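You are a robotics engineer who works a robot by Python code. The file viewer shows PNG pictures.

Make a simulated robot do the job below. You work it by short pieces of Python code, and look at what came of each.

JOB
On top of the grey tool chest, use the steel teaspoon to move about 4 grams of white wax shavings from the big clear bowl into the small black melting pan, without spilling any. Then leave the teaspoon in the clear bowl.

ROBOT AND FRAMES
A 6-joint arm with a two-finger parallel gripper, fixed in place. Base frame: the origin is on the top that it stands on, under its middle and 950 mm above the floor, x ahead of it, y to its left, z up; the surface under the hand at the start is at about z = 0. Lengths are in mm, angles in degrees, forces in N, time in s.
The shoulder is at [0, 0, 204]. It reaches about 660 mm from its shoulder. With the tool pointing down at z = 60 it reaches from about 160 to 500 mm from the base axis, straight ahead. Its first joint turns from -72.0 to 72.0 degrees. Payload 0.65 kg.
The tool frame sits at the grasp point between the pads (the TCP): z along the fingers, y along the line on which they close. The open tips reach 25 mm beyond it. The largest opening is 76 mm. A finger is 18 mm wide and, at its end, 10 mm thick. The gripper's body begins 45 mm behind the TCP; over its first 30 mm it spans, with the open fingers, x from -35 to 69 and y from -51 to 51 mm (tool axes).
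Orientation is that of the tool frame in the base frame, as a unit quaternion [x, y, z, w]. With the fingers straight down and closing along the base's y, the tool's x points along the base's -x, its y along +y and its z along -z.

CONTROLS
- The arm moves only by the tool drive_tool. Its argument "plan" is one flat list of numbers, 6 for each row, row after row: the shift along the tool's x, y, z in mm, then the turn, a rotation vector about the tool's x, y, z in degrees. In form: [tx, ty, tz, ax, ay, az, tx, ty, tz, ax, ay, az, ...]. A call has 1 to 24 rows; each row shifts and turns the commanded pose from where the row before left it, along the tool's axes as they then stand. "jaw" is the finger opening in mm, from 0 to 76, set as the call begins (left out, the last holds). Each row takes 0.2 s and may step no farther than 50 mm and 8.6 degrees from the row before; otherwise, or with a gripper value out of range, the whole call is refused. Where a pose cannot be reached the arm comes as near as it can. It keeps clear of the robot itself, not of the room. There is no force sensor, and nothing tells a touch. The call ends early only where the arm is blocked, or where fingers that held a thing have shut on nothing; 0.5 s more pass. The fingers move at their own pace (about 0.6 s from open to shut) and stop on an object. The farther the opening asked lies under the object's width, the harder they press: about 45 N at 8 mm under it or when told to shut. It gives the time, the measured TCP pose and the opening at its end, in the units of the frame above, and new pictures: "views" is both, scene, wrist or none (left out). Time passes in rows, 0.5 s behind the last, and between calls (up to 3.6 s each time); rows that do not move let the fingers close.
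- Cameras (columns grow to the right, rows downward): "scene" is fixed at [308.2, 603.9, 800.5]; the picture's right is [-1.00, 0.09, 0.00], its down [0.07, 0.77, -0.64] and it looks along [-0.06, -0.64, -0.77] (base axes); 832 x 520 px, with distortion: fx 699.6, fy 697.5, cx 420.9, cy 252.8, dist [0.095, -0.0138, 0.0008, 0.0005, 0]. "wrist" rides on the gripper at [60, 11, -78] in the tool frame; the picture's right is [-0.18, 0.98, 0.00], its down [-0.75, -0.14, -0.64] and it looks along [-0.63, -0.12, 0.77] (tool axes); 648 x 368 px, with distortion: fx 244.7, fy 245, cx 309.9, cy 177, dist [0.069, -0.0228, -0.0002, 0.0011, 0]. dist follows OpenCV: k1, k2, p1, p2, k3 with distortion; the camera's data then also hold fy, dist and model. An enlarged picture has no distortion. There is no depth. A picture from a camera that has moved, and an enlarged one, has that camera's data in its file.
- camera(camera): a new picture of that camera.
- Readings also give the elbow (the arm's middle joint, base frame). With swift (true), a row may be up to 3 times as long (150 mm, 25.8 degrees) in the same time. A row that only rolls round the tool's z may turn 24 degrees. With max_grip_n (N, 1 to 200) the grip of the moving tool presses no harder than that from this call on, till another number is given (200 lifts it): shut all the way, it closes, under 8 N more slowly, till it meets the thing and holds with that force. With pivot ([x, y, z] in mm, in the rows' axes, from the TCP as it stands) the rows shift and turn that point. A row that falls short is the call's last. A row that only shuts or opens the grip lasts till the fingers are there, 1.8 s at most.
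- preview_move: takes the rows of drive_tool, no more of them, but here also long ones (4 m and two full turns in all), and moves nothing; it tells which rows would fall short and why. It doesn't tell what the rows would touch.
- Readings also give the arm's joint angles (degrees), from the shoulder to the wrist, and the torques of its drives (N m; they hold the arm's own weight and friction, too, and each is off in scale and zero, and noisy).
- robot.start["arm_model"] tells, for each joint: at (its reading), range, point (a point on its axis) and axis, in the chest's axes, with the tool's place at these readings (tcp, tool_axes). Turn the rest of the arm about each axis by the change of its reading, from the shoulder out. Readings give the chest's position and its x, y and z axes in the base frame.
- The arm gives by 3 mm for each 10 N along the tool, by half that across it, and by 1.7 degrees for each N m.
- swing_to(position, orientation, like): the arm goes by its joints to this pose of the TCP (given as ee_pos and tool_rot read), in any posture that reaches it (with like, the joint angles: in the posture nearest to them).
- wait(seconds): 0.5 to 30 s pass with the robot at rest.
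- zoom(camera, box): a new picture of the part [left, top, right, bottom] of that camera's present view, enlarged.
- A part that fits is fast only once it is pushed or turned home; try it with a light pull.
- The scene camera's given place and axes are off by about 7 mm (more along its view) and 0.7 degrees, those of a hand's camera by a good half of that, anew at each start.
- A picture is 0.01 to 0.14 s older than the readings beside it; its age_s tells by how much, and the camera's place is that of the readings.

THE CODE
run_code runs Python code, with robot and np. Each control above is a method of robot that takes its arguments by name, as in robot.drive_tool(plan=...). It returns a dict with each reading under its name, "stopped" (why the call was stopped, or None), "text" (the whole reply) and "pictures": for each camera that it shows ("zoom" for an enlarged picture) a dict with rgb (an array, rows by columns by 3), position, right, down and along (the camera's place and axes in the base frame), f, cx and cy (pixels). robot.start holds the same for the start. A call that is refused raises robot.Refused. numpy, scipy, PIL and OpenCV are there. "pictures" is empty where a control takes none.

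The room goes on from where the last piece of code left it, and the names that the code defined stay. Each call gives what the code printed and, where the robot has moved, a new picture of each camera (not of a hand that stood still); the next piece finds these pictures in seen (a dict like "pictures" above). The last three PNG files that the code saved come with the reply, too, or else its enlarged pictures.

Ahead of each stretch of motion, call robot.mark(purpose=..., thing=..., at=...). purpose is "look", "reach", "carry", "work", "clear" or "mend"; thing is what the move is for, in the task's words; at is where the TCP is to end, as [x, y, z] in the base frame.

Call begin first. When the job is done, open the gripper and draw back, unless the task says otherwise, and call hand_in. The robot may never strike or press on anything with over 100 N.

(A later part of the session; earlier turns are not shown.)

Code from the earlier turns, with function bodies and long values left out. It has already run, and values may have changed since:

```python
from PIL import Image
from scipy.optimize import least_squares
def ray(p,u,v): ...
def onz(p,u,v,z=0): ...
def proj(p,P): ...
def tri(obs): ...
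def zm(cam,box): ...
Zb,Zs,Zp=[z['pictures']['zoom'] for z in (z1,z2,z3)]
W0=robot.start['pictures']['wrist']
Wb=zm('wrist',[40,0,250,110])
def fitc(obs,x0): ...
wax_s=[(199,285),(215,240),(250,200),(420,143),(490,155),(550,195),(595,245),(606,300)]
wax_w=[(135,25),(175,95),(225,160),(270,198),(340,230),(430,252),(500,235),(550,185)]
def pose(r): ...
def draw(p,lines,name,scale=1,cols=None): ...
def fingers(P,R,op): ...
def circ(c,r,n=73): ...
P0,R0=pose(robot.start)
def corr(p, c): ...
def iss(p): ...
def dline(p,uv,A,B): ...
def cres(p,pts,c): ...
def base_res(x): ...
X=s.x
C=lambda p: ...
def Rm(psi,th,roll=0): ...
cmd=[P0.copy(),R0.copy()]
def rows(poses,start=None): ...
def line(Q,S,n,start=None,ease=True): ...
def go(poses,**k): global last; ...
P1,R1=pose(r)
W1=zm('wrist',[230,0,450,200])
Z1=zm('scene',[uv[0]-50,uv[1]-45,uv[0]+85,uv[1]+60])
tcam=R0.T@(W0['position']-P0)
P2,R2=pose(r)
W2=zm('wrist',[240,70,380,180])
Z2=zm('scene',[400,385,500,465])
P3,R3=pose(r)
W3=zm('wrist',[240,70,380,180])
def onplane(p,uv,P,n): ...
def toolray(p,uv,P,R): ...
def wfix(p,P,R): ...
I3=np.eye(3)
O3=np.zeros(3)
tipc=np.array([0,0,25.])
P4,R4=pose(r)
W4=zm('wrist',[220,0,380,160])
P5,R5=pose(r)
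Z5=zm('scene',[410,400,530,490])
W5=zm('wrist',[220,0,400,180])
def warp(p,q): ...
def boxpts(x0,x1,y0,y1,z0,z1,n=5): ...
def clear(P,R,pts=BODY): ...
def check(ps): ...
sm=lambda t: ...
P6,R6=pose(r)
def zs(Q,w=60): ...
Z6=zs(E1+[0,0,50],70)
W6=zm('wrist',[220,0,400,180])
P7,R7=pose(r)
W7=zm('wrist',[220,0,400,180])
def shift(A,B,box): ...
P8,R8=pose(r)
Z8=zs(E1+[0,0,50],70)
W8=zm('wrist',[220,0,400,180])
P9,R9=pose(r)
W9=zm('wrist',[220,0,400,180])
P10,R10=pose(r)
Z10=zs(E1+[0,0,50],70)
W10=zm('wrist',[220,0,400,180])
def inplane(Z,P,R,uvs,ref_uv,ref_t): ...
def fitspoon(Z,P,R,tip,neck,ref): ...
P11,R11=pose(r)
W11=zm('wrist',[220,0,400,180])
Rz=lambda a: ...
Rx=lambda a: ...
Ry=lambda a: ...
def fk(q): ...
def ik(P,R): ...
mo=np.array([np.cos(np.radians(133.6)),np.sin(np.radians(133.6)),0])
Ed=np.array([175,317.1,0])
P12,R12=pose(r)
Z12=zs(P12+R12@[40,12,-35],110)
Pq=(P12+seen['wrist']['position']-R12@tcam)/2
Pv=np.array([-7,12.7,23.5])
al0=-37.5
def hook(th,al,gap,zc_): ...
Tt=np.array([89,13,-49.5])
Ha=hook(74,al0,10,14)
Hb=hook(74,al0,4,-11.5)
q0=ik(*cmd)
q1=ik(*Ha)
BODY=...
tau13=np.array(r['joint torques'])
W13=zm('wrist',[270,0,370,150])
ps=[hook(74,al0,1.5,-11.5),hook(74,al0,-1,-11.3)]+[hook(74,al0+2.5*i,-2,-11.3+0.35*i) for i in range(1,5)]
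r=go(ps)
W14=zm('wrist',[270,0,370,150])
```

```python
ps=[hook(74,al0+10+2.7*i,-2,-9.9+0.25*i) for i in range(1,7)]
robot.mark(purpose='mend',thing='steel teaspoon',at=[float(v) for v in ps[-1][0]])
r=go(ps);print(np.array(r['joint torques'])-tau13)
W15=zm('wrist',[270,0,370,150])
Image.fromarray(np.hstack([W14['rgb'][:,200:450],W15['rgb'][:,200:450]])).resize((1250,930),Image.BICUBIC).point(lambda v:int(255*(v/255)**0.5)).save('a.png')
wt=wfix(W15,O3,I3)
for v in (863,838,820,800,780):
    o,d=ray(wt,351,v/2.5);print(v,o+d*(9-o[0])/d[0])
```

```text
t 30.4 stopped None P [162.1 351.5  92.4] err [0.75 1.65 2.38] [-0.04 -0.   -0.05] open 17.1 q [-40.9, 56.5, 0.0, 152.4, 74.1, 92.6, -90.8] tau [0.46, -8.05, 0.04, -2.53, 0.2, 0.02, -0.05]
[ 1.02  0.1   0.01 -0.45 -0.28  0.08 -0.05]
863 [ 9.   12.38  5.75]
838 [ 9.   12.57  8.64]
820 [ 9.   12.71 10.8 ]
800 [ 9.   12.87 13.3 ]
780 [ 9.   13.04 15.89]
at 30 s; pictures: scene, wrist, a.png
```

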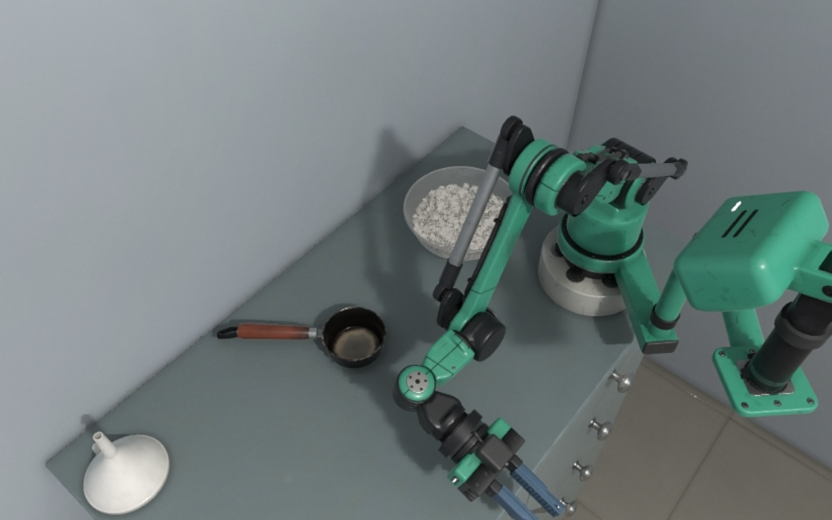

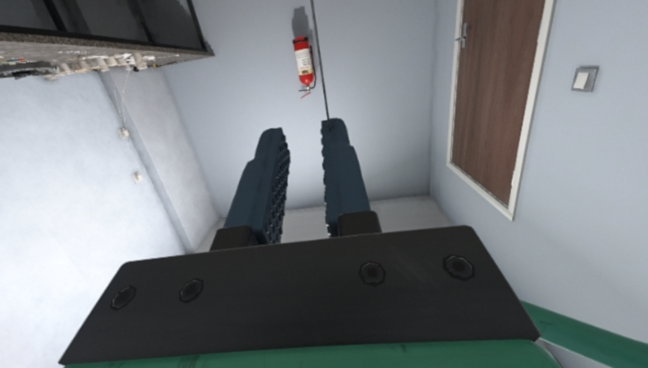

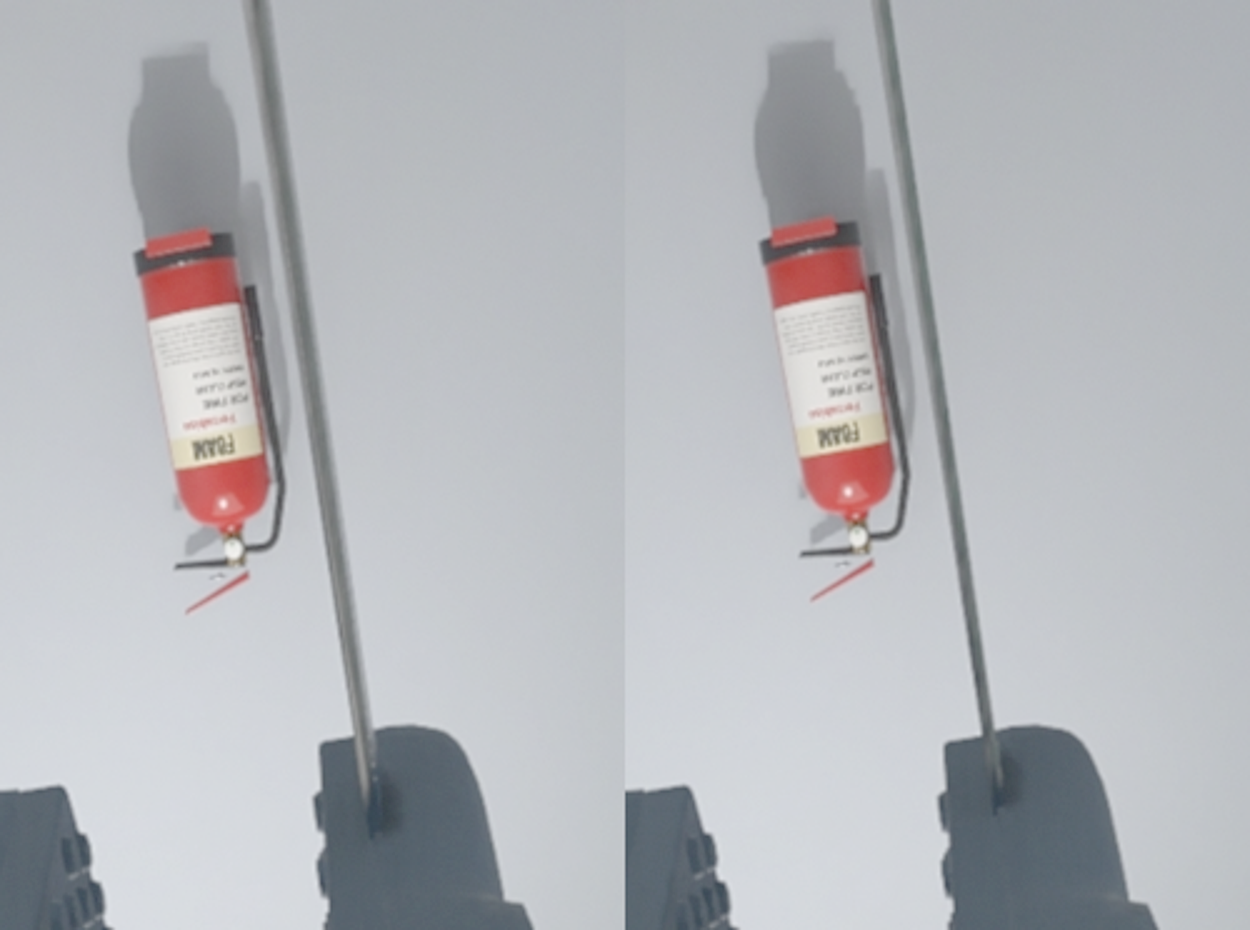

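```python
la=np.array([np.cos(np.radians(43.6)),np.sin(np.radians(43.6)),0])
lane=lambda a,b,z=0:la*a+mo*(Ed@mo-b)+np.array([0,0,z])
Pv=np.array([0.5,12.7,17.])
def spt(al,L=111.5,pv=None): return (Pv if pv is None else pv)+L*np.array([np.cos(np.radians(al)),0,np.sin(np.radians(al))])
def mop(th,e,b0,pre=0,a=378):
    e=np.radians(e);R=Rm(-46.4,th)
    h=94*np.sin(e)+np.hypot(17.5*np.sin(e),10.3*np.cos(e))-pre
    return lane(a,b0-104*np.cos(e),h)-R@Pv,R
Tt=spt(-11.5)
T_=cmd[0]+cmd[1]@Tt
M0=mop(104,92.5,55,2.5);T1=M0[0]+M0[1]@Tt
way=[(T_+3*mo+[0,0,6],74),(T_+3*mo+[0,0,18],75),(T_+[0,0,27],78)]
for f,z,th in [(.2,17,84),(.45,17,91),(.7,15,97),(.9,11,102),(1,6,104),(1,2,104),(1,-1,104)]:
    Q=T_+(T1-T_)*f;Q[2]=z;way.append((Q,th))
ps=[(Q-Rm(-46.4,th)@Tt,Rm(-46.4,th)) for Q,th in way]+[M0]
def ok(ps,m=5):
    c=np.min([clear(*p) for p in ps],0);t=robot.preview_move(plan=rows(ps))['text'];print(c,t);assert c.min()>m and t.startswith('every')
ok(ps)
robot.mark(purpose='mend',thing='steel teaspoon',at=[float(v) for v in ps[-1][0]])
r=go(ps)
W16=zm('wrist',[270,0,370,150])
```

```text
[ 10.    10.83  41.54 208.27 164.61 147.29] every row is in reach
t 32.9 stopped None P [261.3 292.6 107.1] err [ 0.98 -0.59  1.83] [ 0.15  0.21 -0.03] open 17.1 q [-25.3, 82.0, 0.0, 145.4, 104.5, 107.7, -85.5] tau [-0.52, -8.55, 0.08, -2.81, 0.52, -0.07, -0.04]
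at 33 s; pictures: scene, wrist, 092_zoom.png
```

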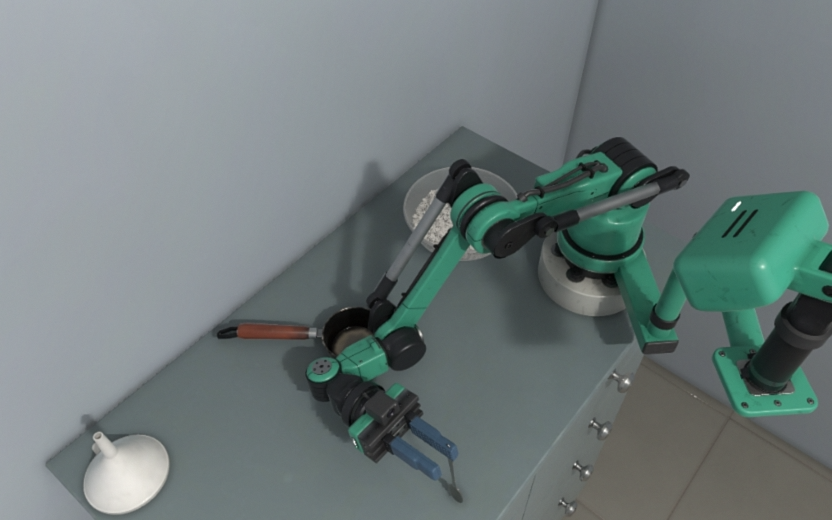

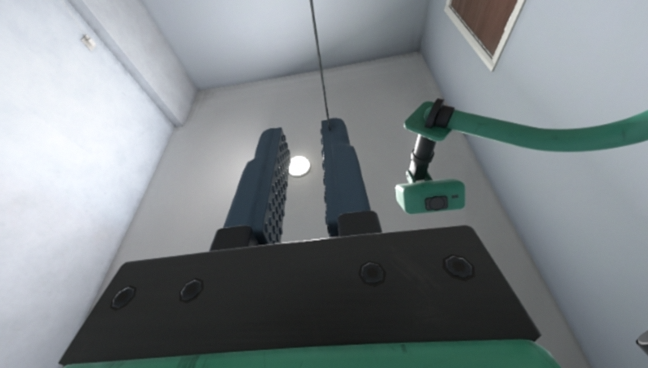

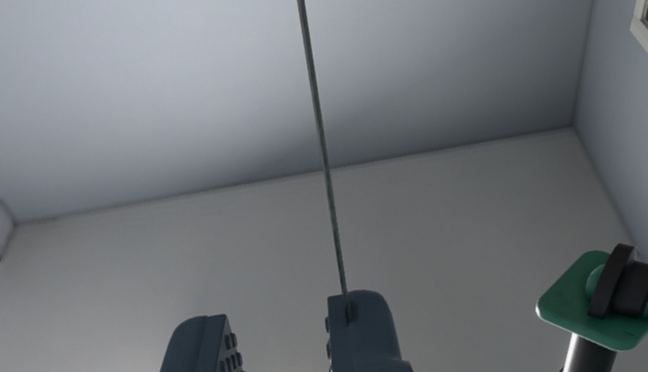

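```python
tau16=np.array(last['joint torques'])
P16,R16=pose(last)
Z16=zm('scene',[420,445,490,510])
Zp2=zm('scene',[205,280,405,390])
print('pan shift',shift(Zp,Zp2,(30,190,200,290)))
draw(C(Z16),fingers(P16,R16,17)+[[P16+R16@Pv,P16+R16@Tt]],'a.png',1.5)
draw(Zp2,[],'b.png')
def armpts(P,R):
    q=ik(P,R);Wc_=P-166*R[:,2];A=Rz(-q[0]);t=np.linspace(0,2*np.pi,16)
    out=[Wc_+A@np.array([-100+27*np.cos(a),y,27*np.sin(a)]) for a in t for y in(-25,0,25)]
    out+=[Wc_+A@np.array([x,22*np.cos(a),22*np.sin(a)]) for a in t for x in(-75,-50,-25)]
    return np.array(out)
def ok(ps,m=5):
    c=np.min([clear(*p) for p in ps],0);c2=np.min([clear(O3,I3,armpts(*p)) for p in ps],0);t=robot.preview_move(plan=rows(ps))['text'];print(c,c2,t);assert min(c.min(),c2.min())>m and t.startswith('every')
print(clear(O3,I3,armpts(P16,R16)))
```

```text
pan shift [0.02 0.01]
[ 40.69   6.09  58.43 129.65 187.61 213.61]
at 33 s; pictures: a.png, b.png
```

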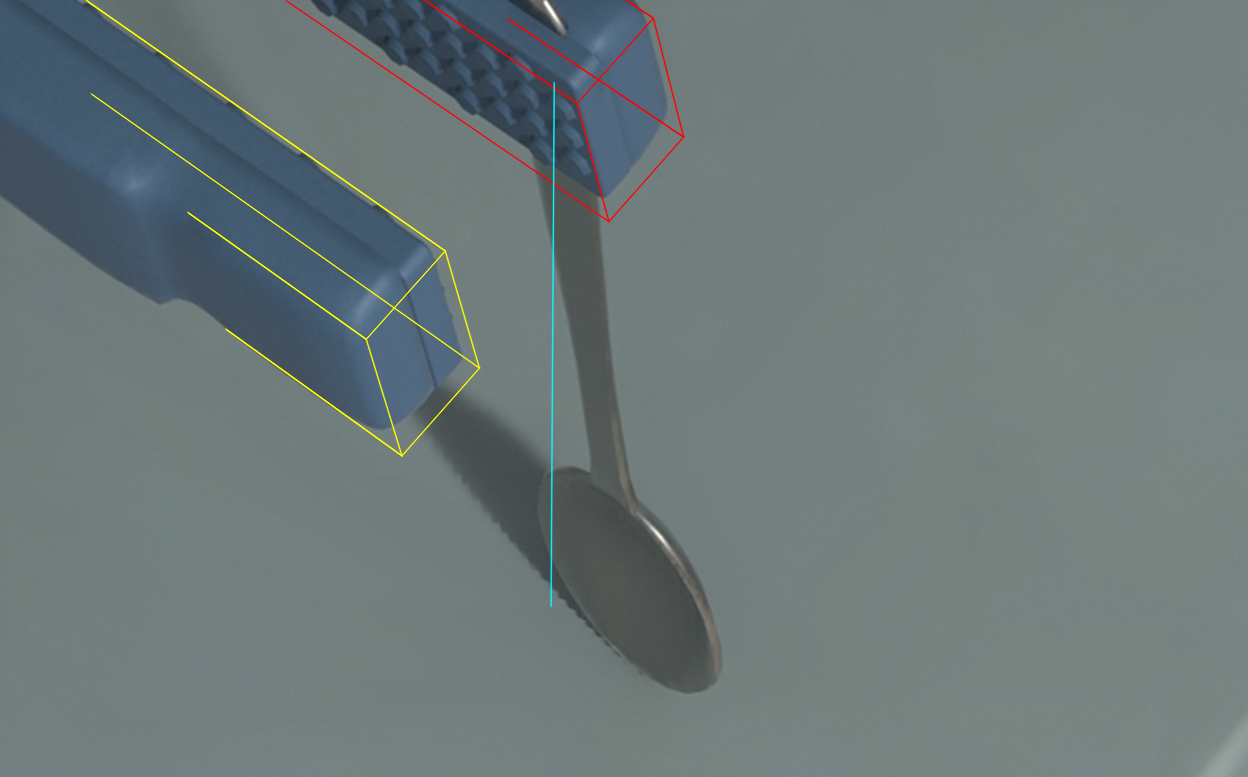

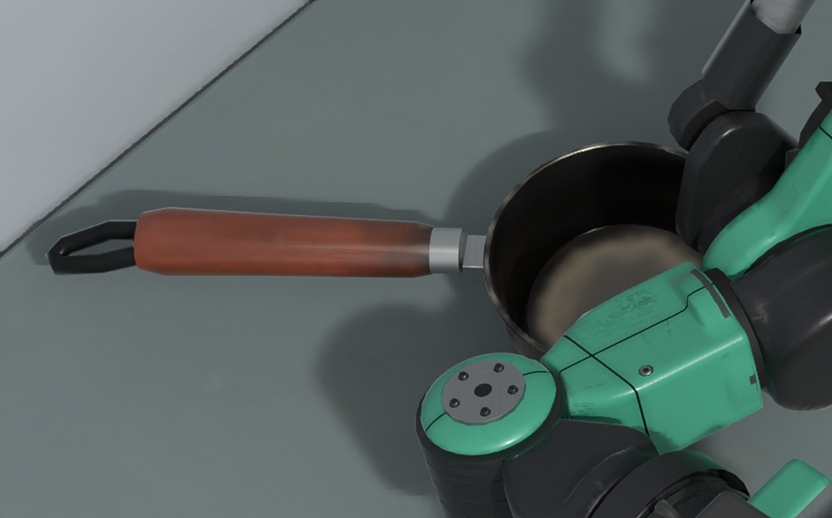

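```python
off=np.array([602,197])/1.5-proj(C(Z16),P16+R16@[9,8.5,25])[0]
for uv in [(700,691),(612,492),(533,155),(598,192),(566,30)]:
    Q=onplane(C(Z16),np.array(uv)/1.5-off,P16+R16[:,1]*12.6,R16[:,1]);print(uv,R16.T@(Q-P16))
ps=[]
b00=55-104*np.cos(np.radians(92.5))+104*np.cos(np.radians(101.5))
for e,th,dr in [(104,102.5,0),(108,100.5,0),(113,98,1),(118,95,2),(124,92,3),(130,88,4),(136,84,6),(141,80,8),(146,76,10),(149,72,12),(151,68,14),(152,65,15)]:
    ps.append(mop(th,e,b00+dr,3.5))
ok(ps)
robot.mark(purpose='mend',thing='steel teaspoon',at=[float(v) for v in ps[-1][0]])
r=go(ps)
P17,R17=pose(r)
Z17=zs(P17+R17@[10,12,70],75);W17=zm('wrist',[250,0,400,150])
draw(C(Z17),fingers(P17,R17,17)+[[P17+R17@Pv,P17+R17@spt(87)]],'a.png',1.5);draw(W17,[],'b.png',2)
```

```text
(700, 691) [108.59  12.6   14.32]
(612, 492) [78.42 12.6   9.31]
(533, 155) [20.63 12.6  11.38]
(598, 192) [19.17 12.6  19.11]
(566, 30) [-7.14 12.6  20.66]
[  8.22   8.58  17.05 199.71  85.59 131.59] [ 38.9    4.07  38.69 124.75 117.39 185.39] would fall short: row 7, 9 (row 7: joint 5 at its end (1 is at the shoulder); short by 7.0 mm and 2.0 degrees; another posture of the arm reaches the last pose)
Traceback (most recent call last):
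  File "code33", line 9, in <module>
    ok(ps)
    ~~^^^^
  File "code32", line 15, in ok
    c=np.min([clear(*p) for p in ps],0);c2=np.min([clear(O3,I3,armpts(*p)) for p in ps],0);t=robot.preview_move(plan=rows(ps))['text'];print(c,c2,t);assert min(c.min(),c2.min())>m and t.startswith('every')
                                                                                                                                                            ^^^^^^^^^^^^^^^^^^^^^^^^^^^^^^^^^^^^^^^^^^^^^^^^^
AssertionError
at 33 s; pictures: scene, wrist
```

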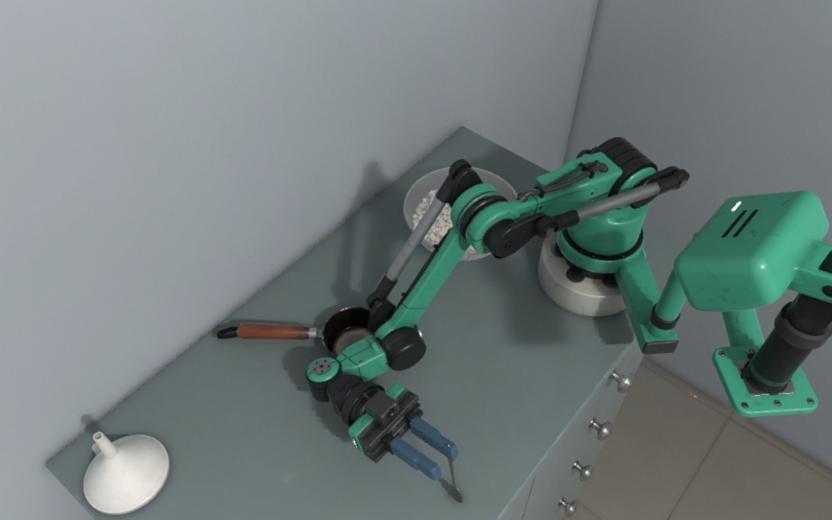

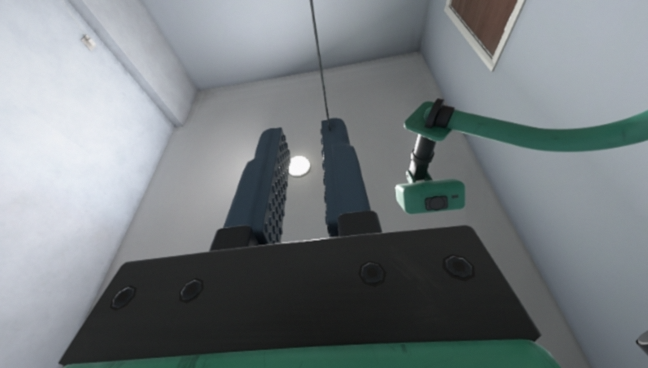

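```python
pv0=cmd[0]+cmd[1]@Pv
tip0=pv0+mo*(-104*np.cos(np.radians(100.5)));tip0[2]=0
def mop2(psi,th,e,dr,pre):
    e=np.radians(e);R=Rm(psi,th);hd=np.array([np.cos(np.radians(psi)),np.sin(np.radians(psi)),0])
    h=94*np.sin(e)+np.hypot(17.5*np.sin(e),10.3*np.cos(e))-pre
    return tip0+hd*(dr-104*np.cos(e))+[0,0,h]-R@Pv,R
ps=[mop2(*a,3.5) for a in [(-46.4,102,103,0),(-46.4,99,108,0),(-47,95,113,0),(-49,90,119,1),(-52,85,125,2),(-55,80,131,3),(-58,75,136,4),(-61,70,140,5),(-64,66,143,6),(-66,63,145,7),(-67,61,146,8)]]
ok(ps)
robot.mark(purpose='mend',thing='steel teaspoon',at=[float(v) for v in ps[-1][0]])
r=go(ps)
P17,R17=pose(r)
Z17=zs(P17+R17@[10,12,70],75);W17=zm('wrist',[250,0,400,150])
draw(C(Z17),fingers(P17,R17,17)+[[P17+R17@Pv,P17+R17@spt(85)]],'a.png',1.5);draw(W17,[],'b.png',2)
```

```text
[  9.41   0.    23.62 134.98 101.85 142.16] [ 40.89   6.06  48.55  85.16 139.11 207.63] every row is in reach
Traceback (most recent call last):
  File "code34", line 9, in <module>
    ok(ps)
    ~~^^^^
  File "code32", line 15, in ok
    c=np.min([clear(*p) for p in ps],0);c2=np.min([clear(O3,I3,armpts(*p)) for p in ps],0);t=robot.preview_move(plan=rows(ps))['text'];print(c,c2,t);assert min(c.min(),c2.min())>m and t.startswith('every')
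                                                                                                                                                            ^^^^^^^^^^^^^^^^^^^^^^^^^^^^^^^^^^^^^^^^^^^^^^^^^
AssertionError
at 33 s; pictures: scene, wrist
```

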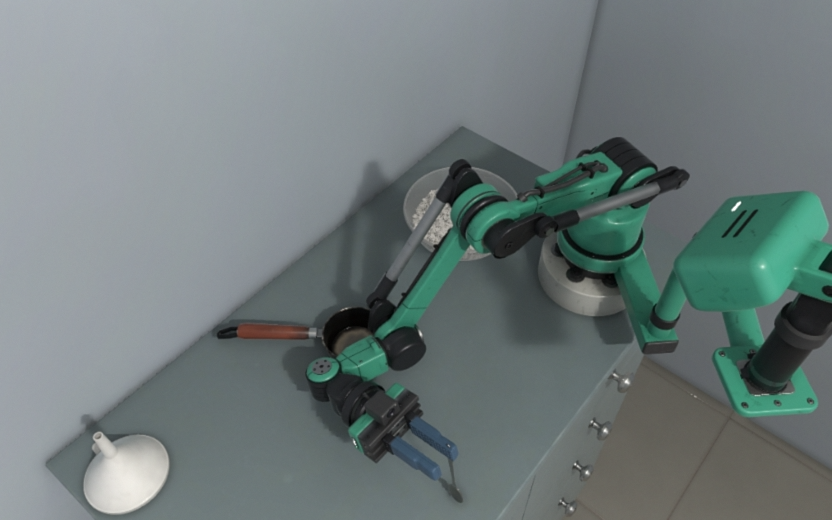

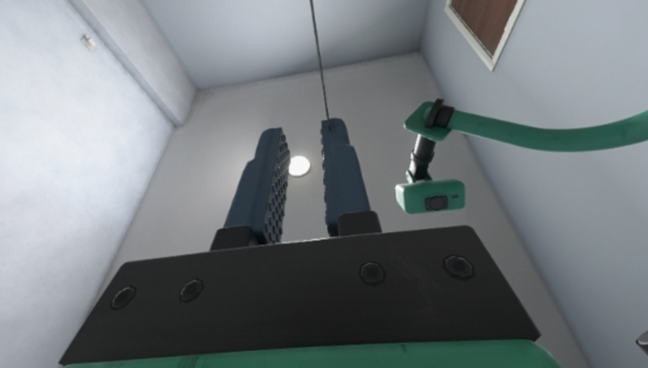

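```python
ps=[mop2(*a,3.5) for a in [(-46.4,102,103,0),(-46.4,99,108,0),(-46.4,94,113,0),(-47,88,118,0),(-48,82,123,1),(-50,76,127,2),(-52,70,131,3),(-54,64,134,4),(-57,58,137,5),(-60,54,139,6),(-62,52,140,7)]]
print([round(clear(*p)[1]) for p in ps])
ok(ps)
robot.mark(purpose='mend',thing='steel teaspoon',at=[float(v) for v in ps[-1][0]])
r=go(ps)
P17,R17=pose(r)
Z17=zs(P17+R17@[10,12,70],75);W17=zm('wrist',[250,0,400,150])
draw(C(Z17),fingers(P17,R17,17)+[[P17+R17@Pv,P17+R17@spt(88)]],'a.png',1.5);draw(W17,[],'b.png',2)
```

```text
[10, 9, 21, 35, 28, 26, 18, 21, 31, 37, 40]
[  9.41   8.97  27.03 167.71 113.31 139.81] [ 40.89   6.06  50.6  126.38 146.65 204.3 ] every row is in reach
t 35.5 stopped None P [285.8 228.6  85. ] err [1.16 0.53 3.48] [ 0.15 -0.62 -0.19] open 17.1 q [-17.7, 45.6, 0.0, 142.5, 52.1, 98.0, -96.4] tau [-0.43, -7.12, -0.03, -2.52, -0.5, -0.06, -0.09]
at 35 s; pictures: scene, wrist, a.png, b.png
```

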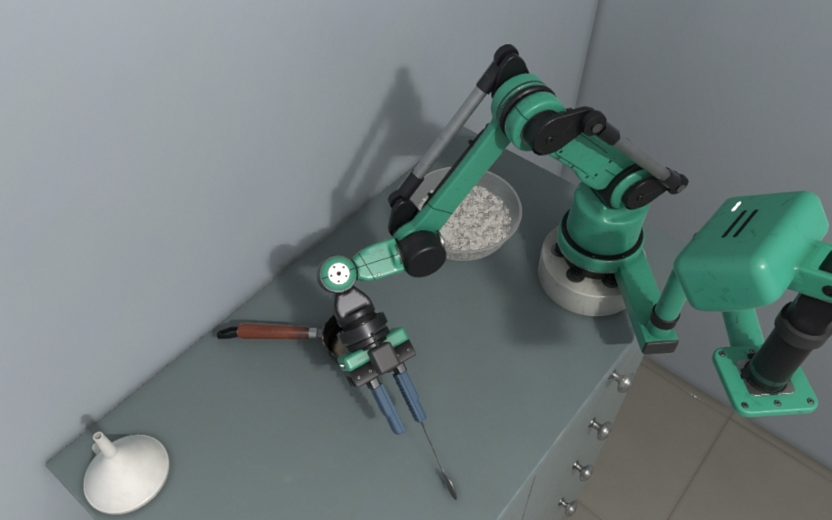

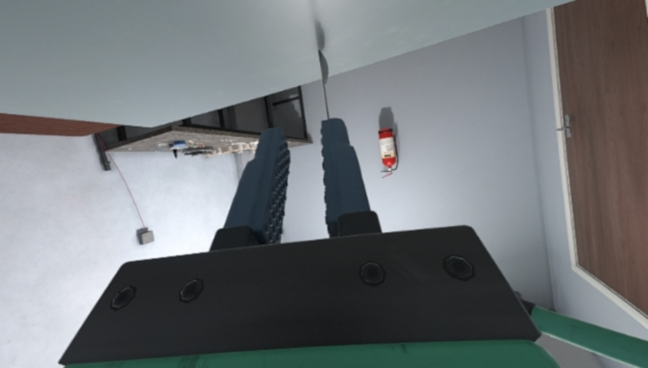

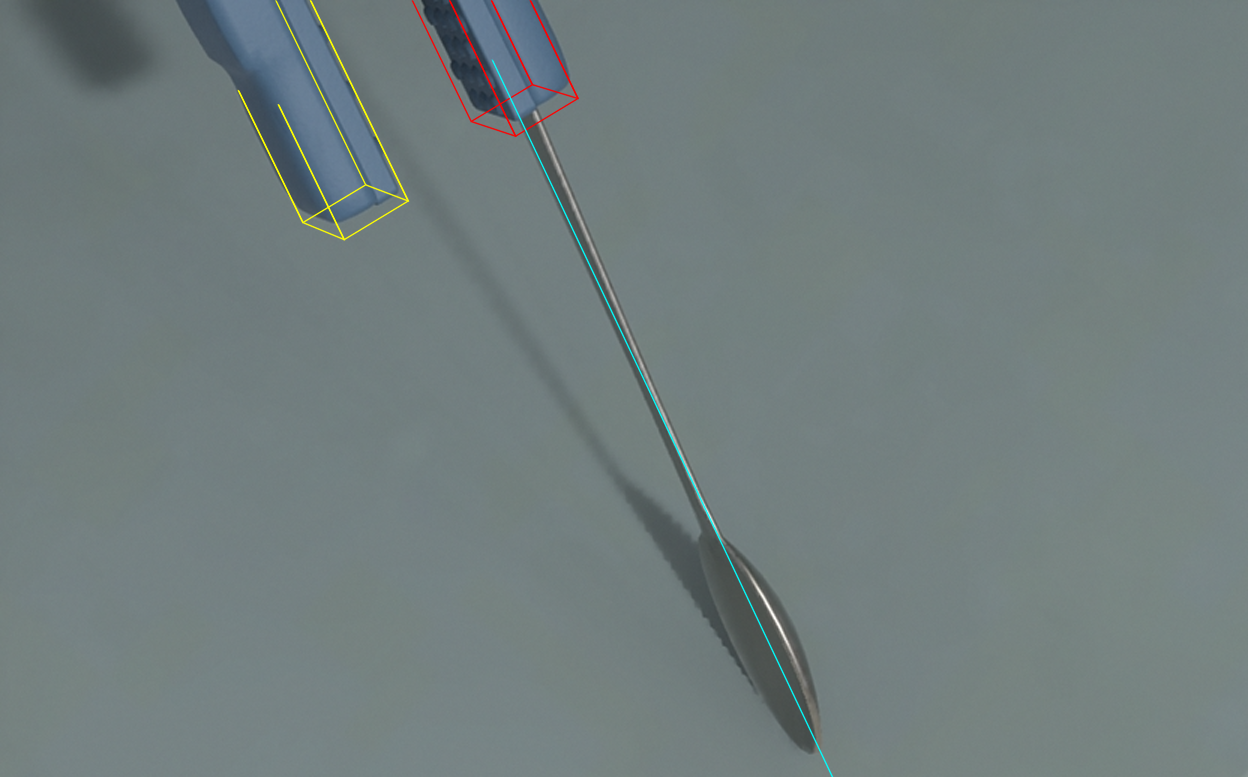

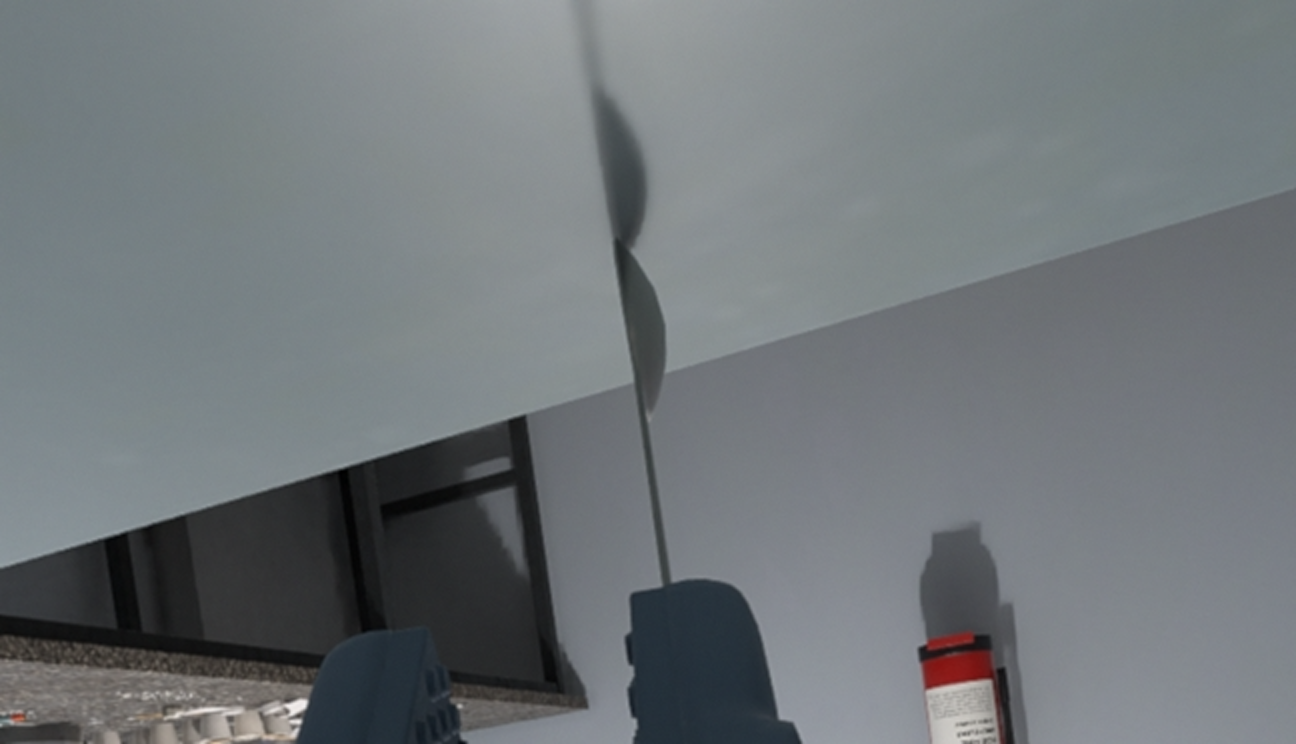

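```python
off=np.array([513,121])/1.5-proj(C(Z17),P17+R17@[-9,8.5,25])[0]
wt=wfix(W17,P17,R17)
for s_,w_ in [((812,752),(622,272)),((714,535),(645,420))]:
    Q,e=tri([(C(Z17),*(np.array(s_)/1.5-off)),(wt,w_[0]/2,w_[1]/2)]);print(R17.T@(Q-P17),e,Q)
Q=onplane(C(Z17),np.array([535,111])/1.5-off,P17+R17[:,2]*25,R17[:,2]);print('exit rear edge',R17.T@(Q-P17))
W17b=zm('wrist',[300,40,350,95]);draw(W17b,[],'a.png',2)
wt=wfix(W17b,O3,I3);print(W17b['f'])
```

```text
[  8.34  11.92 126.42] [0.1595765824893359, 0.15957658248949985] [230.82 307.41   1.57]
[-0.8  11.44 90.18] [0.7856215925959578, 0.7856215925958607] [242.04 287.05  30.84]
exit rear edge [-10.3   11.46  25.  ]
1713.4
at 35 s; pictures: a.png
```

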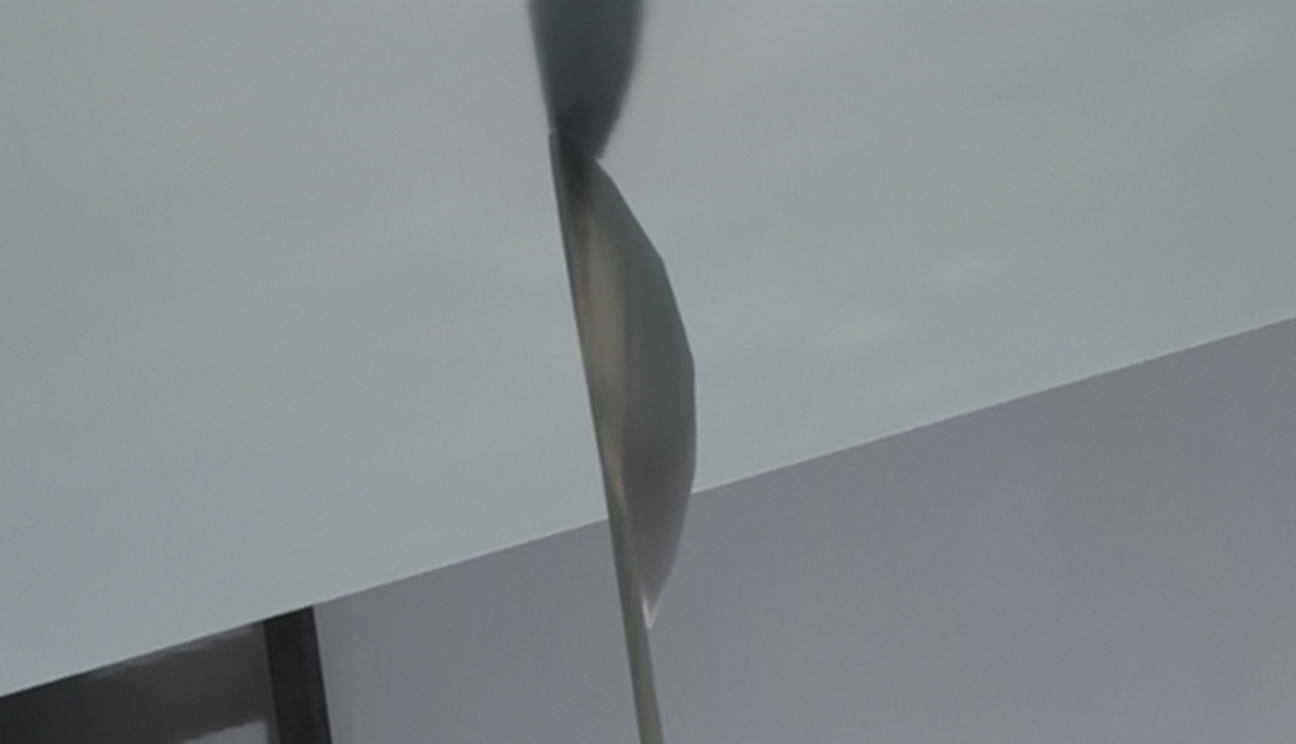

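```python
Z17b=zs(P17+R17@[-5,12,18],34)
draw(C(Z17b),[],'a.png',1.5)
p=C(Z17b)
for q in [(-9,8.5,25),(9,8.5,25),(-9,12.5,25),(-4,12.5,25),(0,12.5,25),(-9,12.5,3)]: print(q,proj(p,P17+R17@np.array(q,float))[0]*1.5)
print(R17.T@ray(p,416,259)[1])
```

```text
(-9, 8.5, 25) [658.26 541.46]
(9, 8.5, 25) [560.52 509.21]
(-9, 12.5, 25) [713.3  508.23]
(-4, 12.5, 25) [685.45 499.35]
(0, 12.5, 25) [663.41 492.32]
(-9, 12.5, 3) [556.76 185.76]
[0.94 0.25 0.24]
at 35 s; pictures: a.png
```

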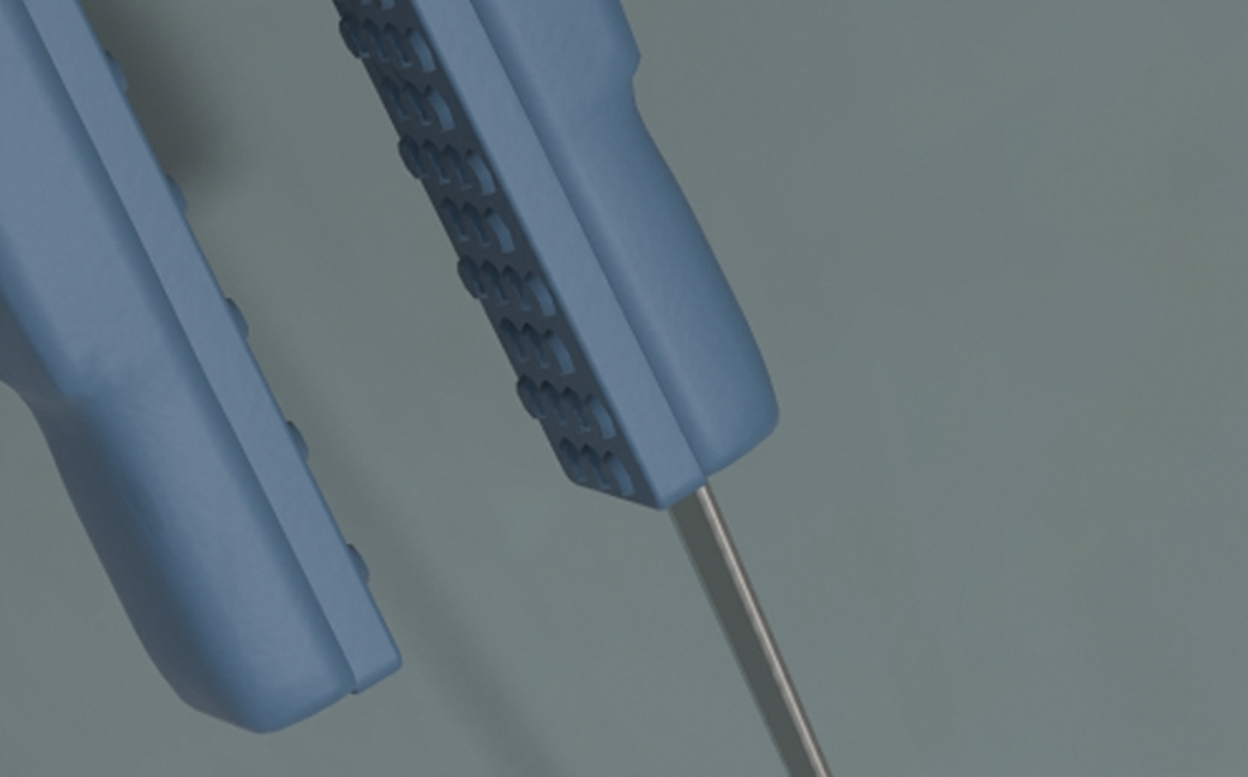

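```python
def pry(Q,psi,rr,al,pv):
    R=Rm(psi,0,rr)@Ry(al-90);return np.array(Q,float)-R@pv,R
pv=np.array([-4.7,42,14.5])
A1=(cmd[0]+[0,0,10],cmd[1])
B1=pry([318,226,72],-65,58,84,pv)
ps=[A1]+line(*B1,14,start=A1)
tt=spt(84,112.5,pv)
for i in range(1,15):
    P,R=ps[i];ps[i]=(P+[0,0,max(0,12-(P+R@tt)[2])],R)
h25=np.array([np.cos(np.radians(25)),np.sin(np.radians(25)),0])
ps+=[pry(np.array([318,226,z])-dr*h25,-65,58,84,pv) for z,dr in [(66,0),(61,0),(57,2),(53,5),(50,8)]]
print([round((P+R@tt)[2]) for P,R in ps])
ok(ps)
robot.mark(purpose='mend',thing='steel teaspoon',at=[float(v) for v in ps[-1][0]])
r=go(ps,jaw=76)
P18,R18=pose(r)
Z18=zs(P18+R18@[0,42,65],80);W18=zm('wrist',[280,0,480,160])
```

```text
[8, 12, 12, 12, 12, 12, 12, 12, 12, 12, 12, 12, 12, 12, 12, 6, 1, -3, -7, -10]
[ 72.47  50.43  67.15 152.13 123.17 195.87] [153.63 135.84 142.8  123.17 164.9  261.07] every row is in reach
t 39.8 stopped None P [324.1 222.4  95.4] err [1.27 0.98 2.4 ] [ 0.67 -0.17  0.01] open 75.4 q [-35.7, 31.0, 0.0, 166.3, -5.8, 31.2, -79.3] tau [-0.07, -5.04, 0.01, -1.62, 0.09, 0.36, -0.05]
at 40 s; pictures: scene, wrist, 109_zoom.png, 110_zoom.png
```

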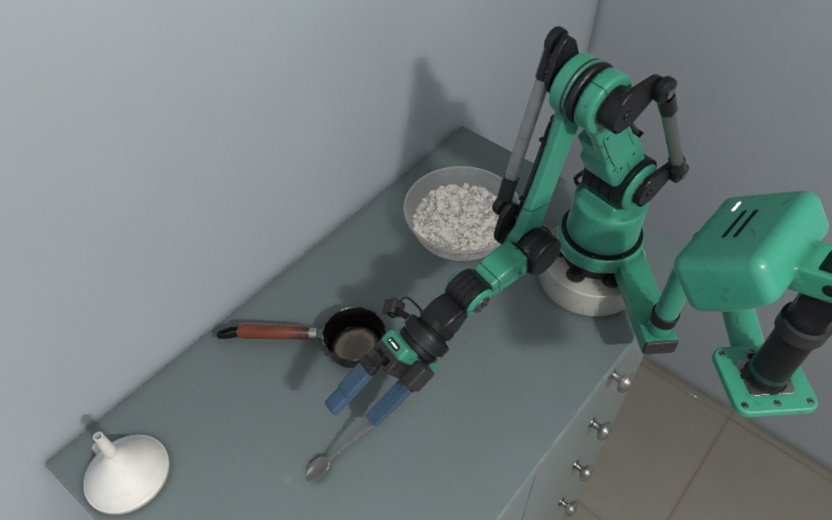

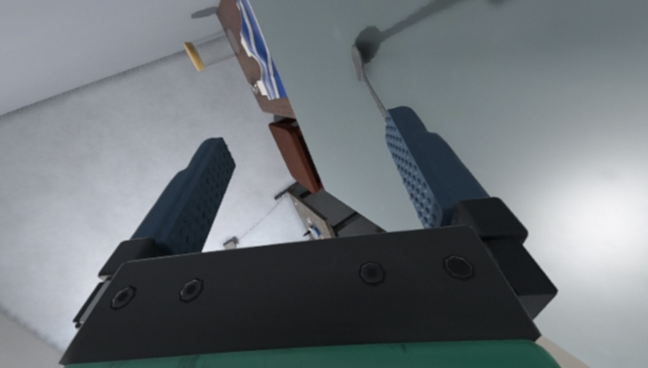

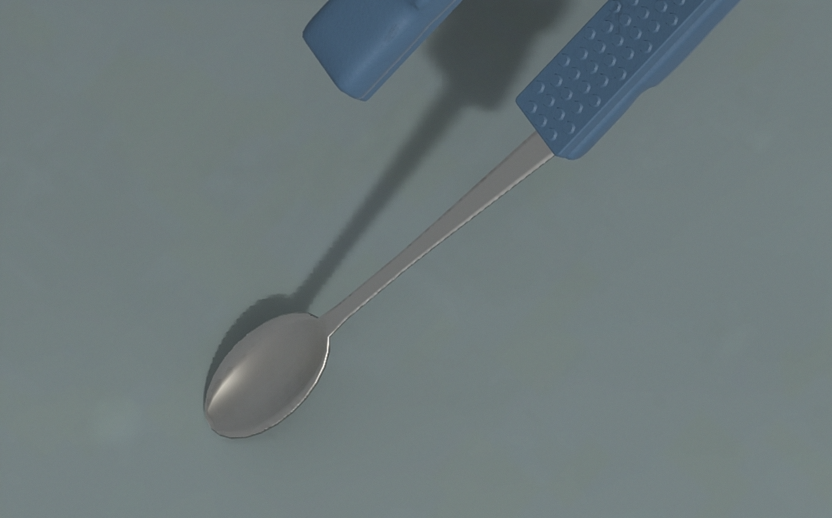

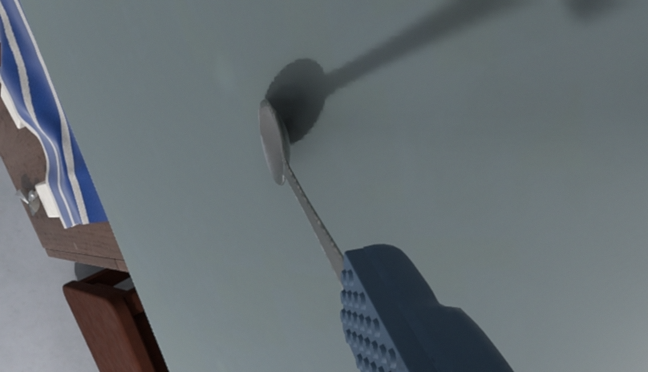

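```python
base=np.array([318,226,0.])
ps=[pry(base+[0,0,z]-dr*h25,-65,rr,84,pv) for z,dr,rr in [(46,9,56.5),(42,10,55),(38,11,53.5),(34,12,52),(30,13,50.5),(27,14,49),(24,15,47.5),(22,16,46)]]
ok(ps)
robot.mark(purpose='mend',thing='steel teaspoon',at=[float(v) for v in ps[-1][0]])
r=go(ps)
P19,R19=pose(r)
Z19=zs(base+40*h25,85);W19=zm('wrist',[230,0,450,170])
```

```text
[ 54.98  57.21 101.35 153.1  205.56 219.62] [149.06 153.02 205.39 122.28 272.87 356.55] every row is in reach
t 41.7 stopped None P [324.  222.1  63.1] err [0.52 0.38 1.21] [0.28 0.02 0.1 ] open 75.8 q [-34.9, 34.5, 0.0, 162.8, -1.7, 43.4, -81.8] tau [-0.03, -6.42, -0.01, -2.57, 0.0, -0.38, -0.06]
at 42 s; pictures: scene, wrist, 114_zoom.png, 115_zoom.png
```

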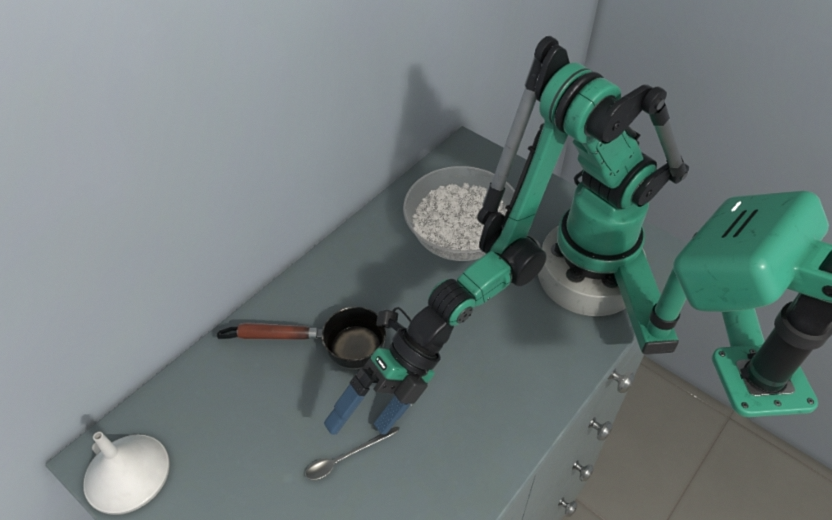

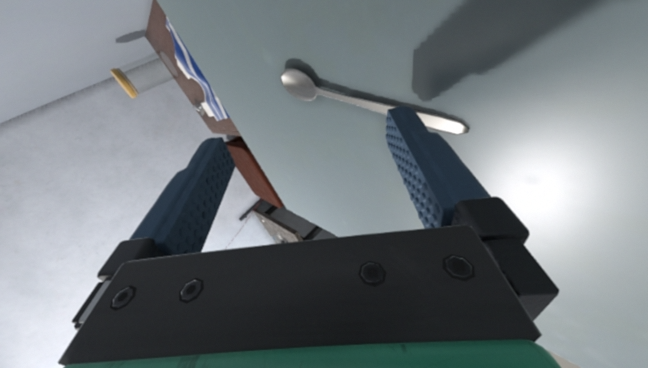

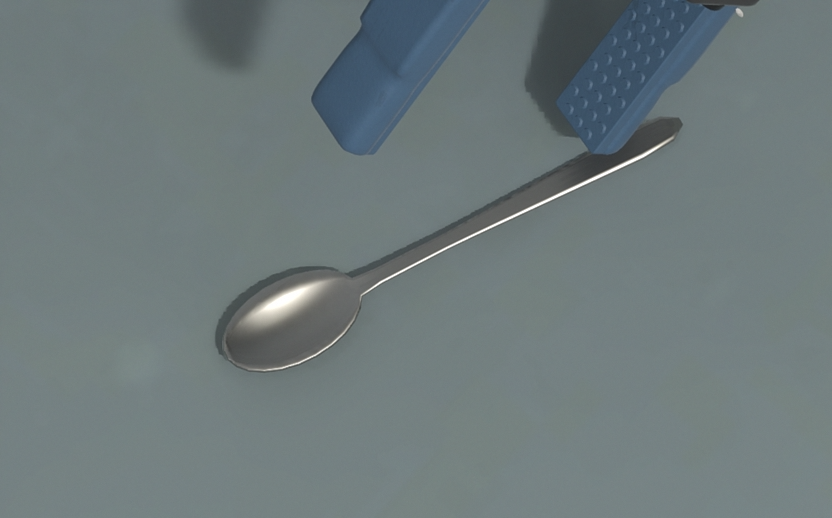

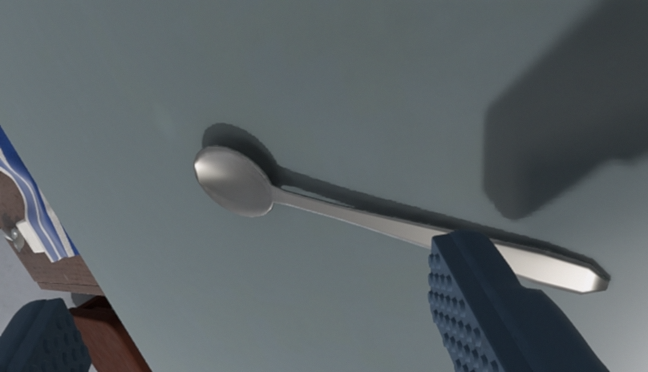

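```python
def avgP(P,R,W): return (P+W['position']-R@tc)/2
tc=np.mean([R.T@(W['position']-P) for P,R,W in [(P0,R0,W0),(P1,R1,W1),(P2,R2,W2),(P3,R3,W3),(P4,R4,W4),(P5,R5,W5),(P6,R6,W6),(P7,R7,W7),(P8,R8,W8),(P9,R9,W9),(P10,R10,W10),(P11,R11,W11),(P16,R16,W16),(P17,R17,W17),(P18,R18,W18),(P19,R19,W19)]],0);print(tc,tcam)
fo=[(Z1,(801/2,336/2),P1,R1,W1,(8.7,-15.3,24.7)),(Z2,(380,213),P2,R2,W2,(8.7,-10.3,24.7)),(Z5,(265,73),P5,R5,W5,(8.7,-8.8,24.7)),(Z6,(474,373),P6,R6,W6,(8.7,8.8,24.7)),(Z8,(468,369),P8,R8,W8,(8.7,8.8,24.7)),(Z10,(444,337),P10,R10,W10,(8.7,8.8,24.7)),
    (Z16,(602/1.5,197/1.5),P16,R16,W16,(8.7,8.8,24.7)),(Z17b,(661/1.5,510/1.5),P17,R17,W17,(-8.7,8.8,24.7)),(Z18,(516,101),P18,R18,W18,(8.7,38.2,24.7)),(Z19,(557,104),P19,R19,W19,(8.7,38.2,24.7))]
def res2(x):
    r=list(base_res(x[:29]));cs,cw=x[:6],x[6:12]
    for Z,uv,P,R,W,q in fo:
        r+=list((proj(corr(Z,cs),avgP(P,R,W)+R@np.array(q))[0]-uv)/(Z['f']/880)/0.6)
    E,N=x[29:32],x[32:35]
    r+=list((proj(corr(Z19,cs),E)[0]-(681,124))/3)+list((proj(corr(W19,cw),E)[0]-(608,286))/4)+[(E[2]-1)/0.6]
    r+=list((proj(corr(Z19,cs),N)[0]-(361,296))/3)+list((proj(corr(W19,cw),N)[0]-(272,201))/3)+[(N[2]-5.5)/1]
    return r
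s=least_squares(res2,np.r_[X,285,210,1,370,250,5]);X=s.x[:29]
print(X[:12]);print('pan',X[12:18],'bowl',X[18:22],s.x[29:]);print(np.round(s.fun[-30:],1))
for uv,z in [((681,124),1),((590,166),2.6),((357,286),5.5),((228,352),6.5)]: print(onz(C(Z19),*uv,z))
print('wax',fitc([(C(Zb),wax_s),(C(Wb),wax_w)],[180,-100,40,70])[0])
```

```text
[ 59.4   11.43 -76.49] [ 59.45  12.4  -76.58]
[ 8.41 -4.38  2.08  0.04 -0.02 -0.27  1.17 -0.03 -0.06  0.23  0.02 -0.04]
pan [338.49  92.84  34.37  41.13   5.08  30.31] bowl [173.09 -95.62  58.    86.85] [289.08 214.58   1.25 368.63 253.54   5.33]
[-0.2 -1.3  0.   1.7 -1.1  1.2  1.2 -0.5  1.6 -0.2  2.2 -1.2 -0.9  2.1 -1.6 -0.1  0.  -0.1 -1.  -0.9 -0.3  0.5  0.6 -0.1  0.4 -0.2 -0.2  0.1  0.3 -0.2]
[288.82 214.05   1.  ]
[312.02 223.97   2.6 ]
[369.42 251.12   5.5 ]
[399.96 265.2    6.5 ]
wax [172.4  -93.86  34.88  72.16]
at 42 s; pictures: none, as the robot has not moved
```

```python
Es=np.array([288.9,214.0,0]);hs=24.8
u=np.array([np.cos(np.radians(hs)),np.sin(np.radians(hs)),0]);nn=np.cross([0,0,1],u)
bias=np.array([0.9,0.6,1.2])
Rg=Rm(hs,-1.5)
Ppre=Es+27*u+[0,0,12]-Rg@tipc-bias
q0=ik(*cmd);q1=ik(Ppre,Rg);print(q0,q1)
ps=[]
for i in range(1,19):
    t=i/18;P,R=fk(q0+(q1-q0)*sm(t))
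    P=cmd[0]+(Ppre-cmd[0])*sm(t)+[0,0,10*np.sin(np.pi*t)]
    ps.append((P,R))
ok(ps)
robot.mark(purpose='reach',thing='steel teaspoon',at=[float(v) for v in Ppre-[0,0,11]])
r=go(ps,jaw=16)
P20,R20=pose(r)
W20=zm('wrist',[240,60,380,180]);W20b=zm('wrist',[230,0,450,200]);Z20=zs(Es+60*u,70)
sp=[Es+[0,0,1],Es+27*u+[0,0,2.7],Es+88*u+[0,0,5.5]]
draw(C(W20),fingers(W20['position']-R20@tc,R20,r['opening'])+[sp],'a.png',2)
draw(C(W20b),[sp],'b.png',2)
```

```text
[-34.92  34.54 162.91  -1.68  43.72 -81.91] [ -35.86   44.69  135.83   -0.29   88.53 -168.93]
[ 57.09  59.04 102.3  159.45 199.39 164.95] [152.06 153.92 194.24 126.24 260.72 258.01] every row is in reach
t 45.7 stopped None P [312.  224.8  37.6] err [0.08 0.35 1.81] [-0.04  0.25  0.2 ] open 16.3 q [-35.9, 44.6, 0.0, 135.7, -0.4, 88.3, -168.8] tau [-0.35, -7.3, -0.02, -3.14, -0.09, -0.07, -0.02]
at 46 s; pictures: scene, wrist, a.png, b.png
```

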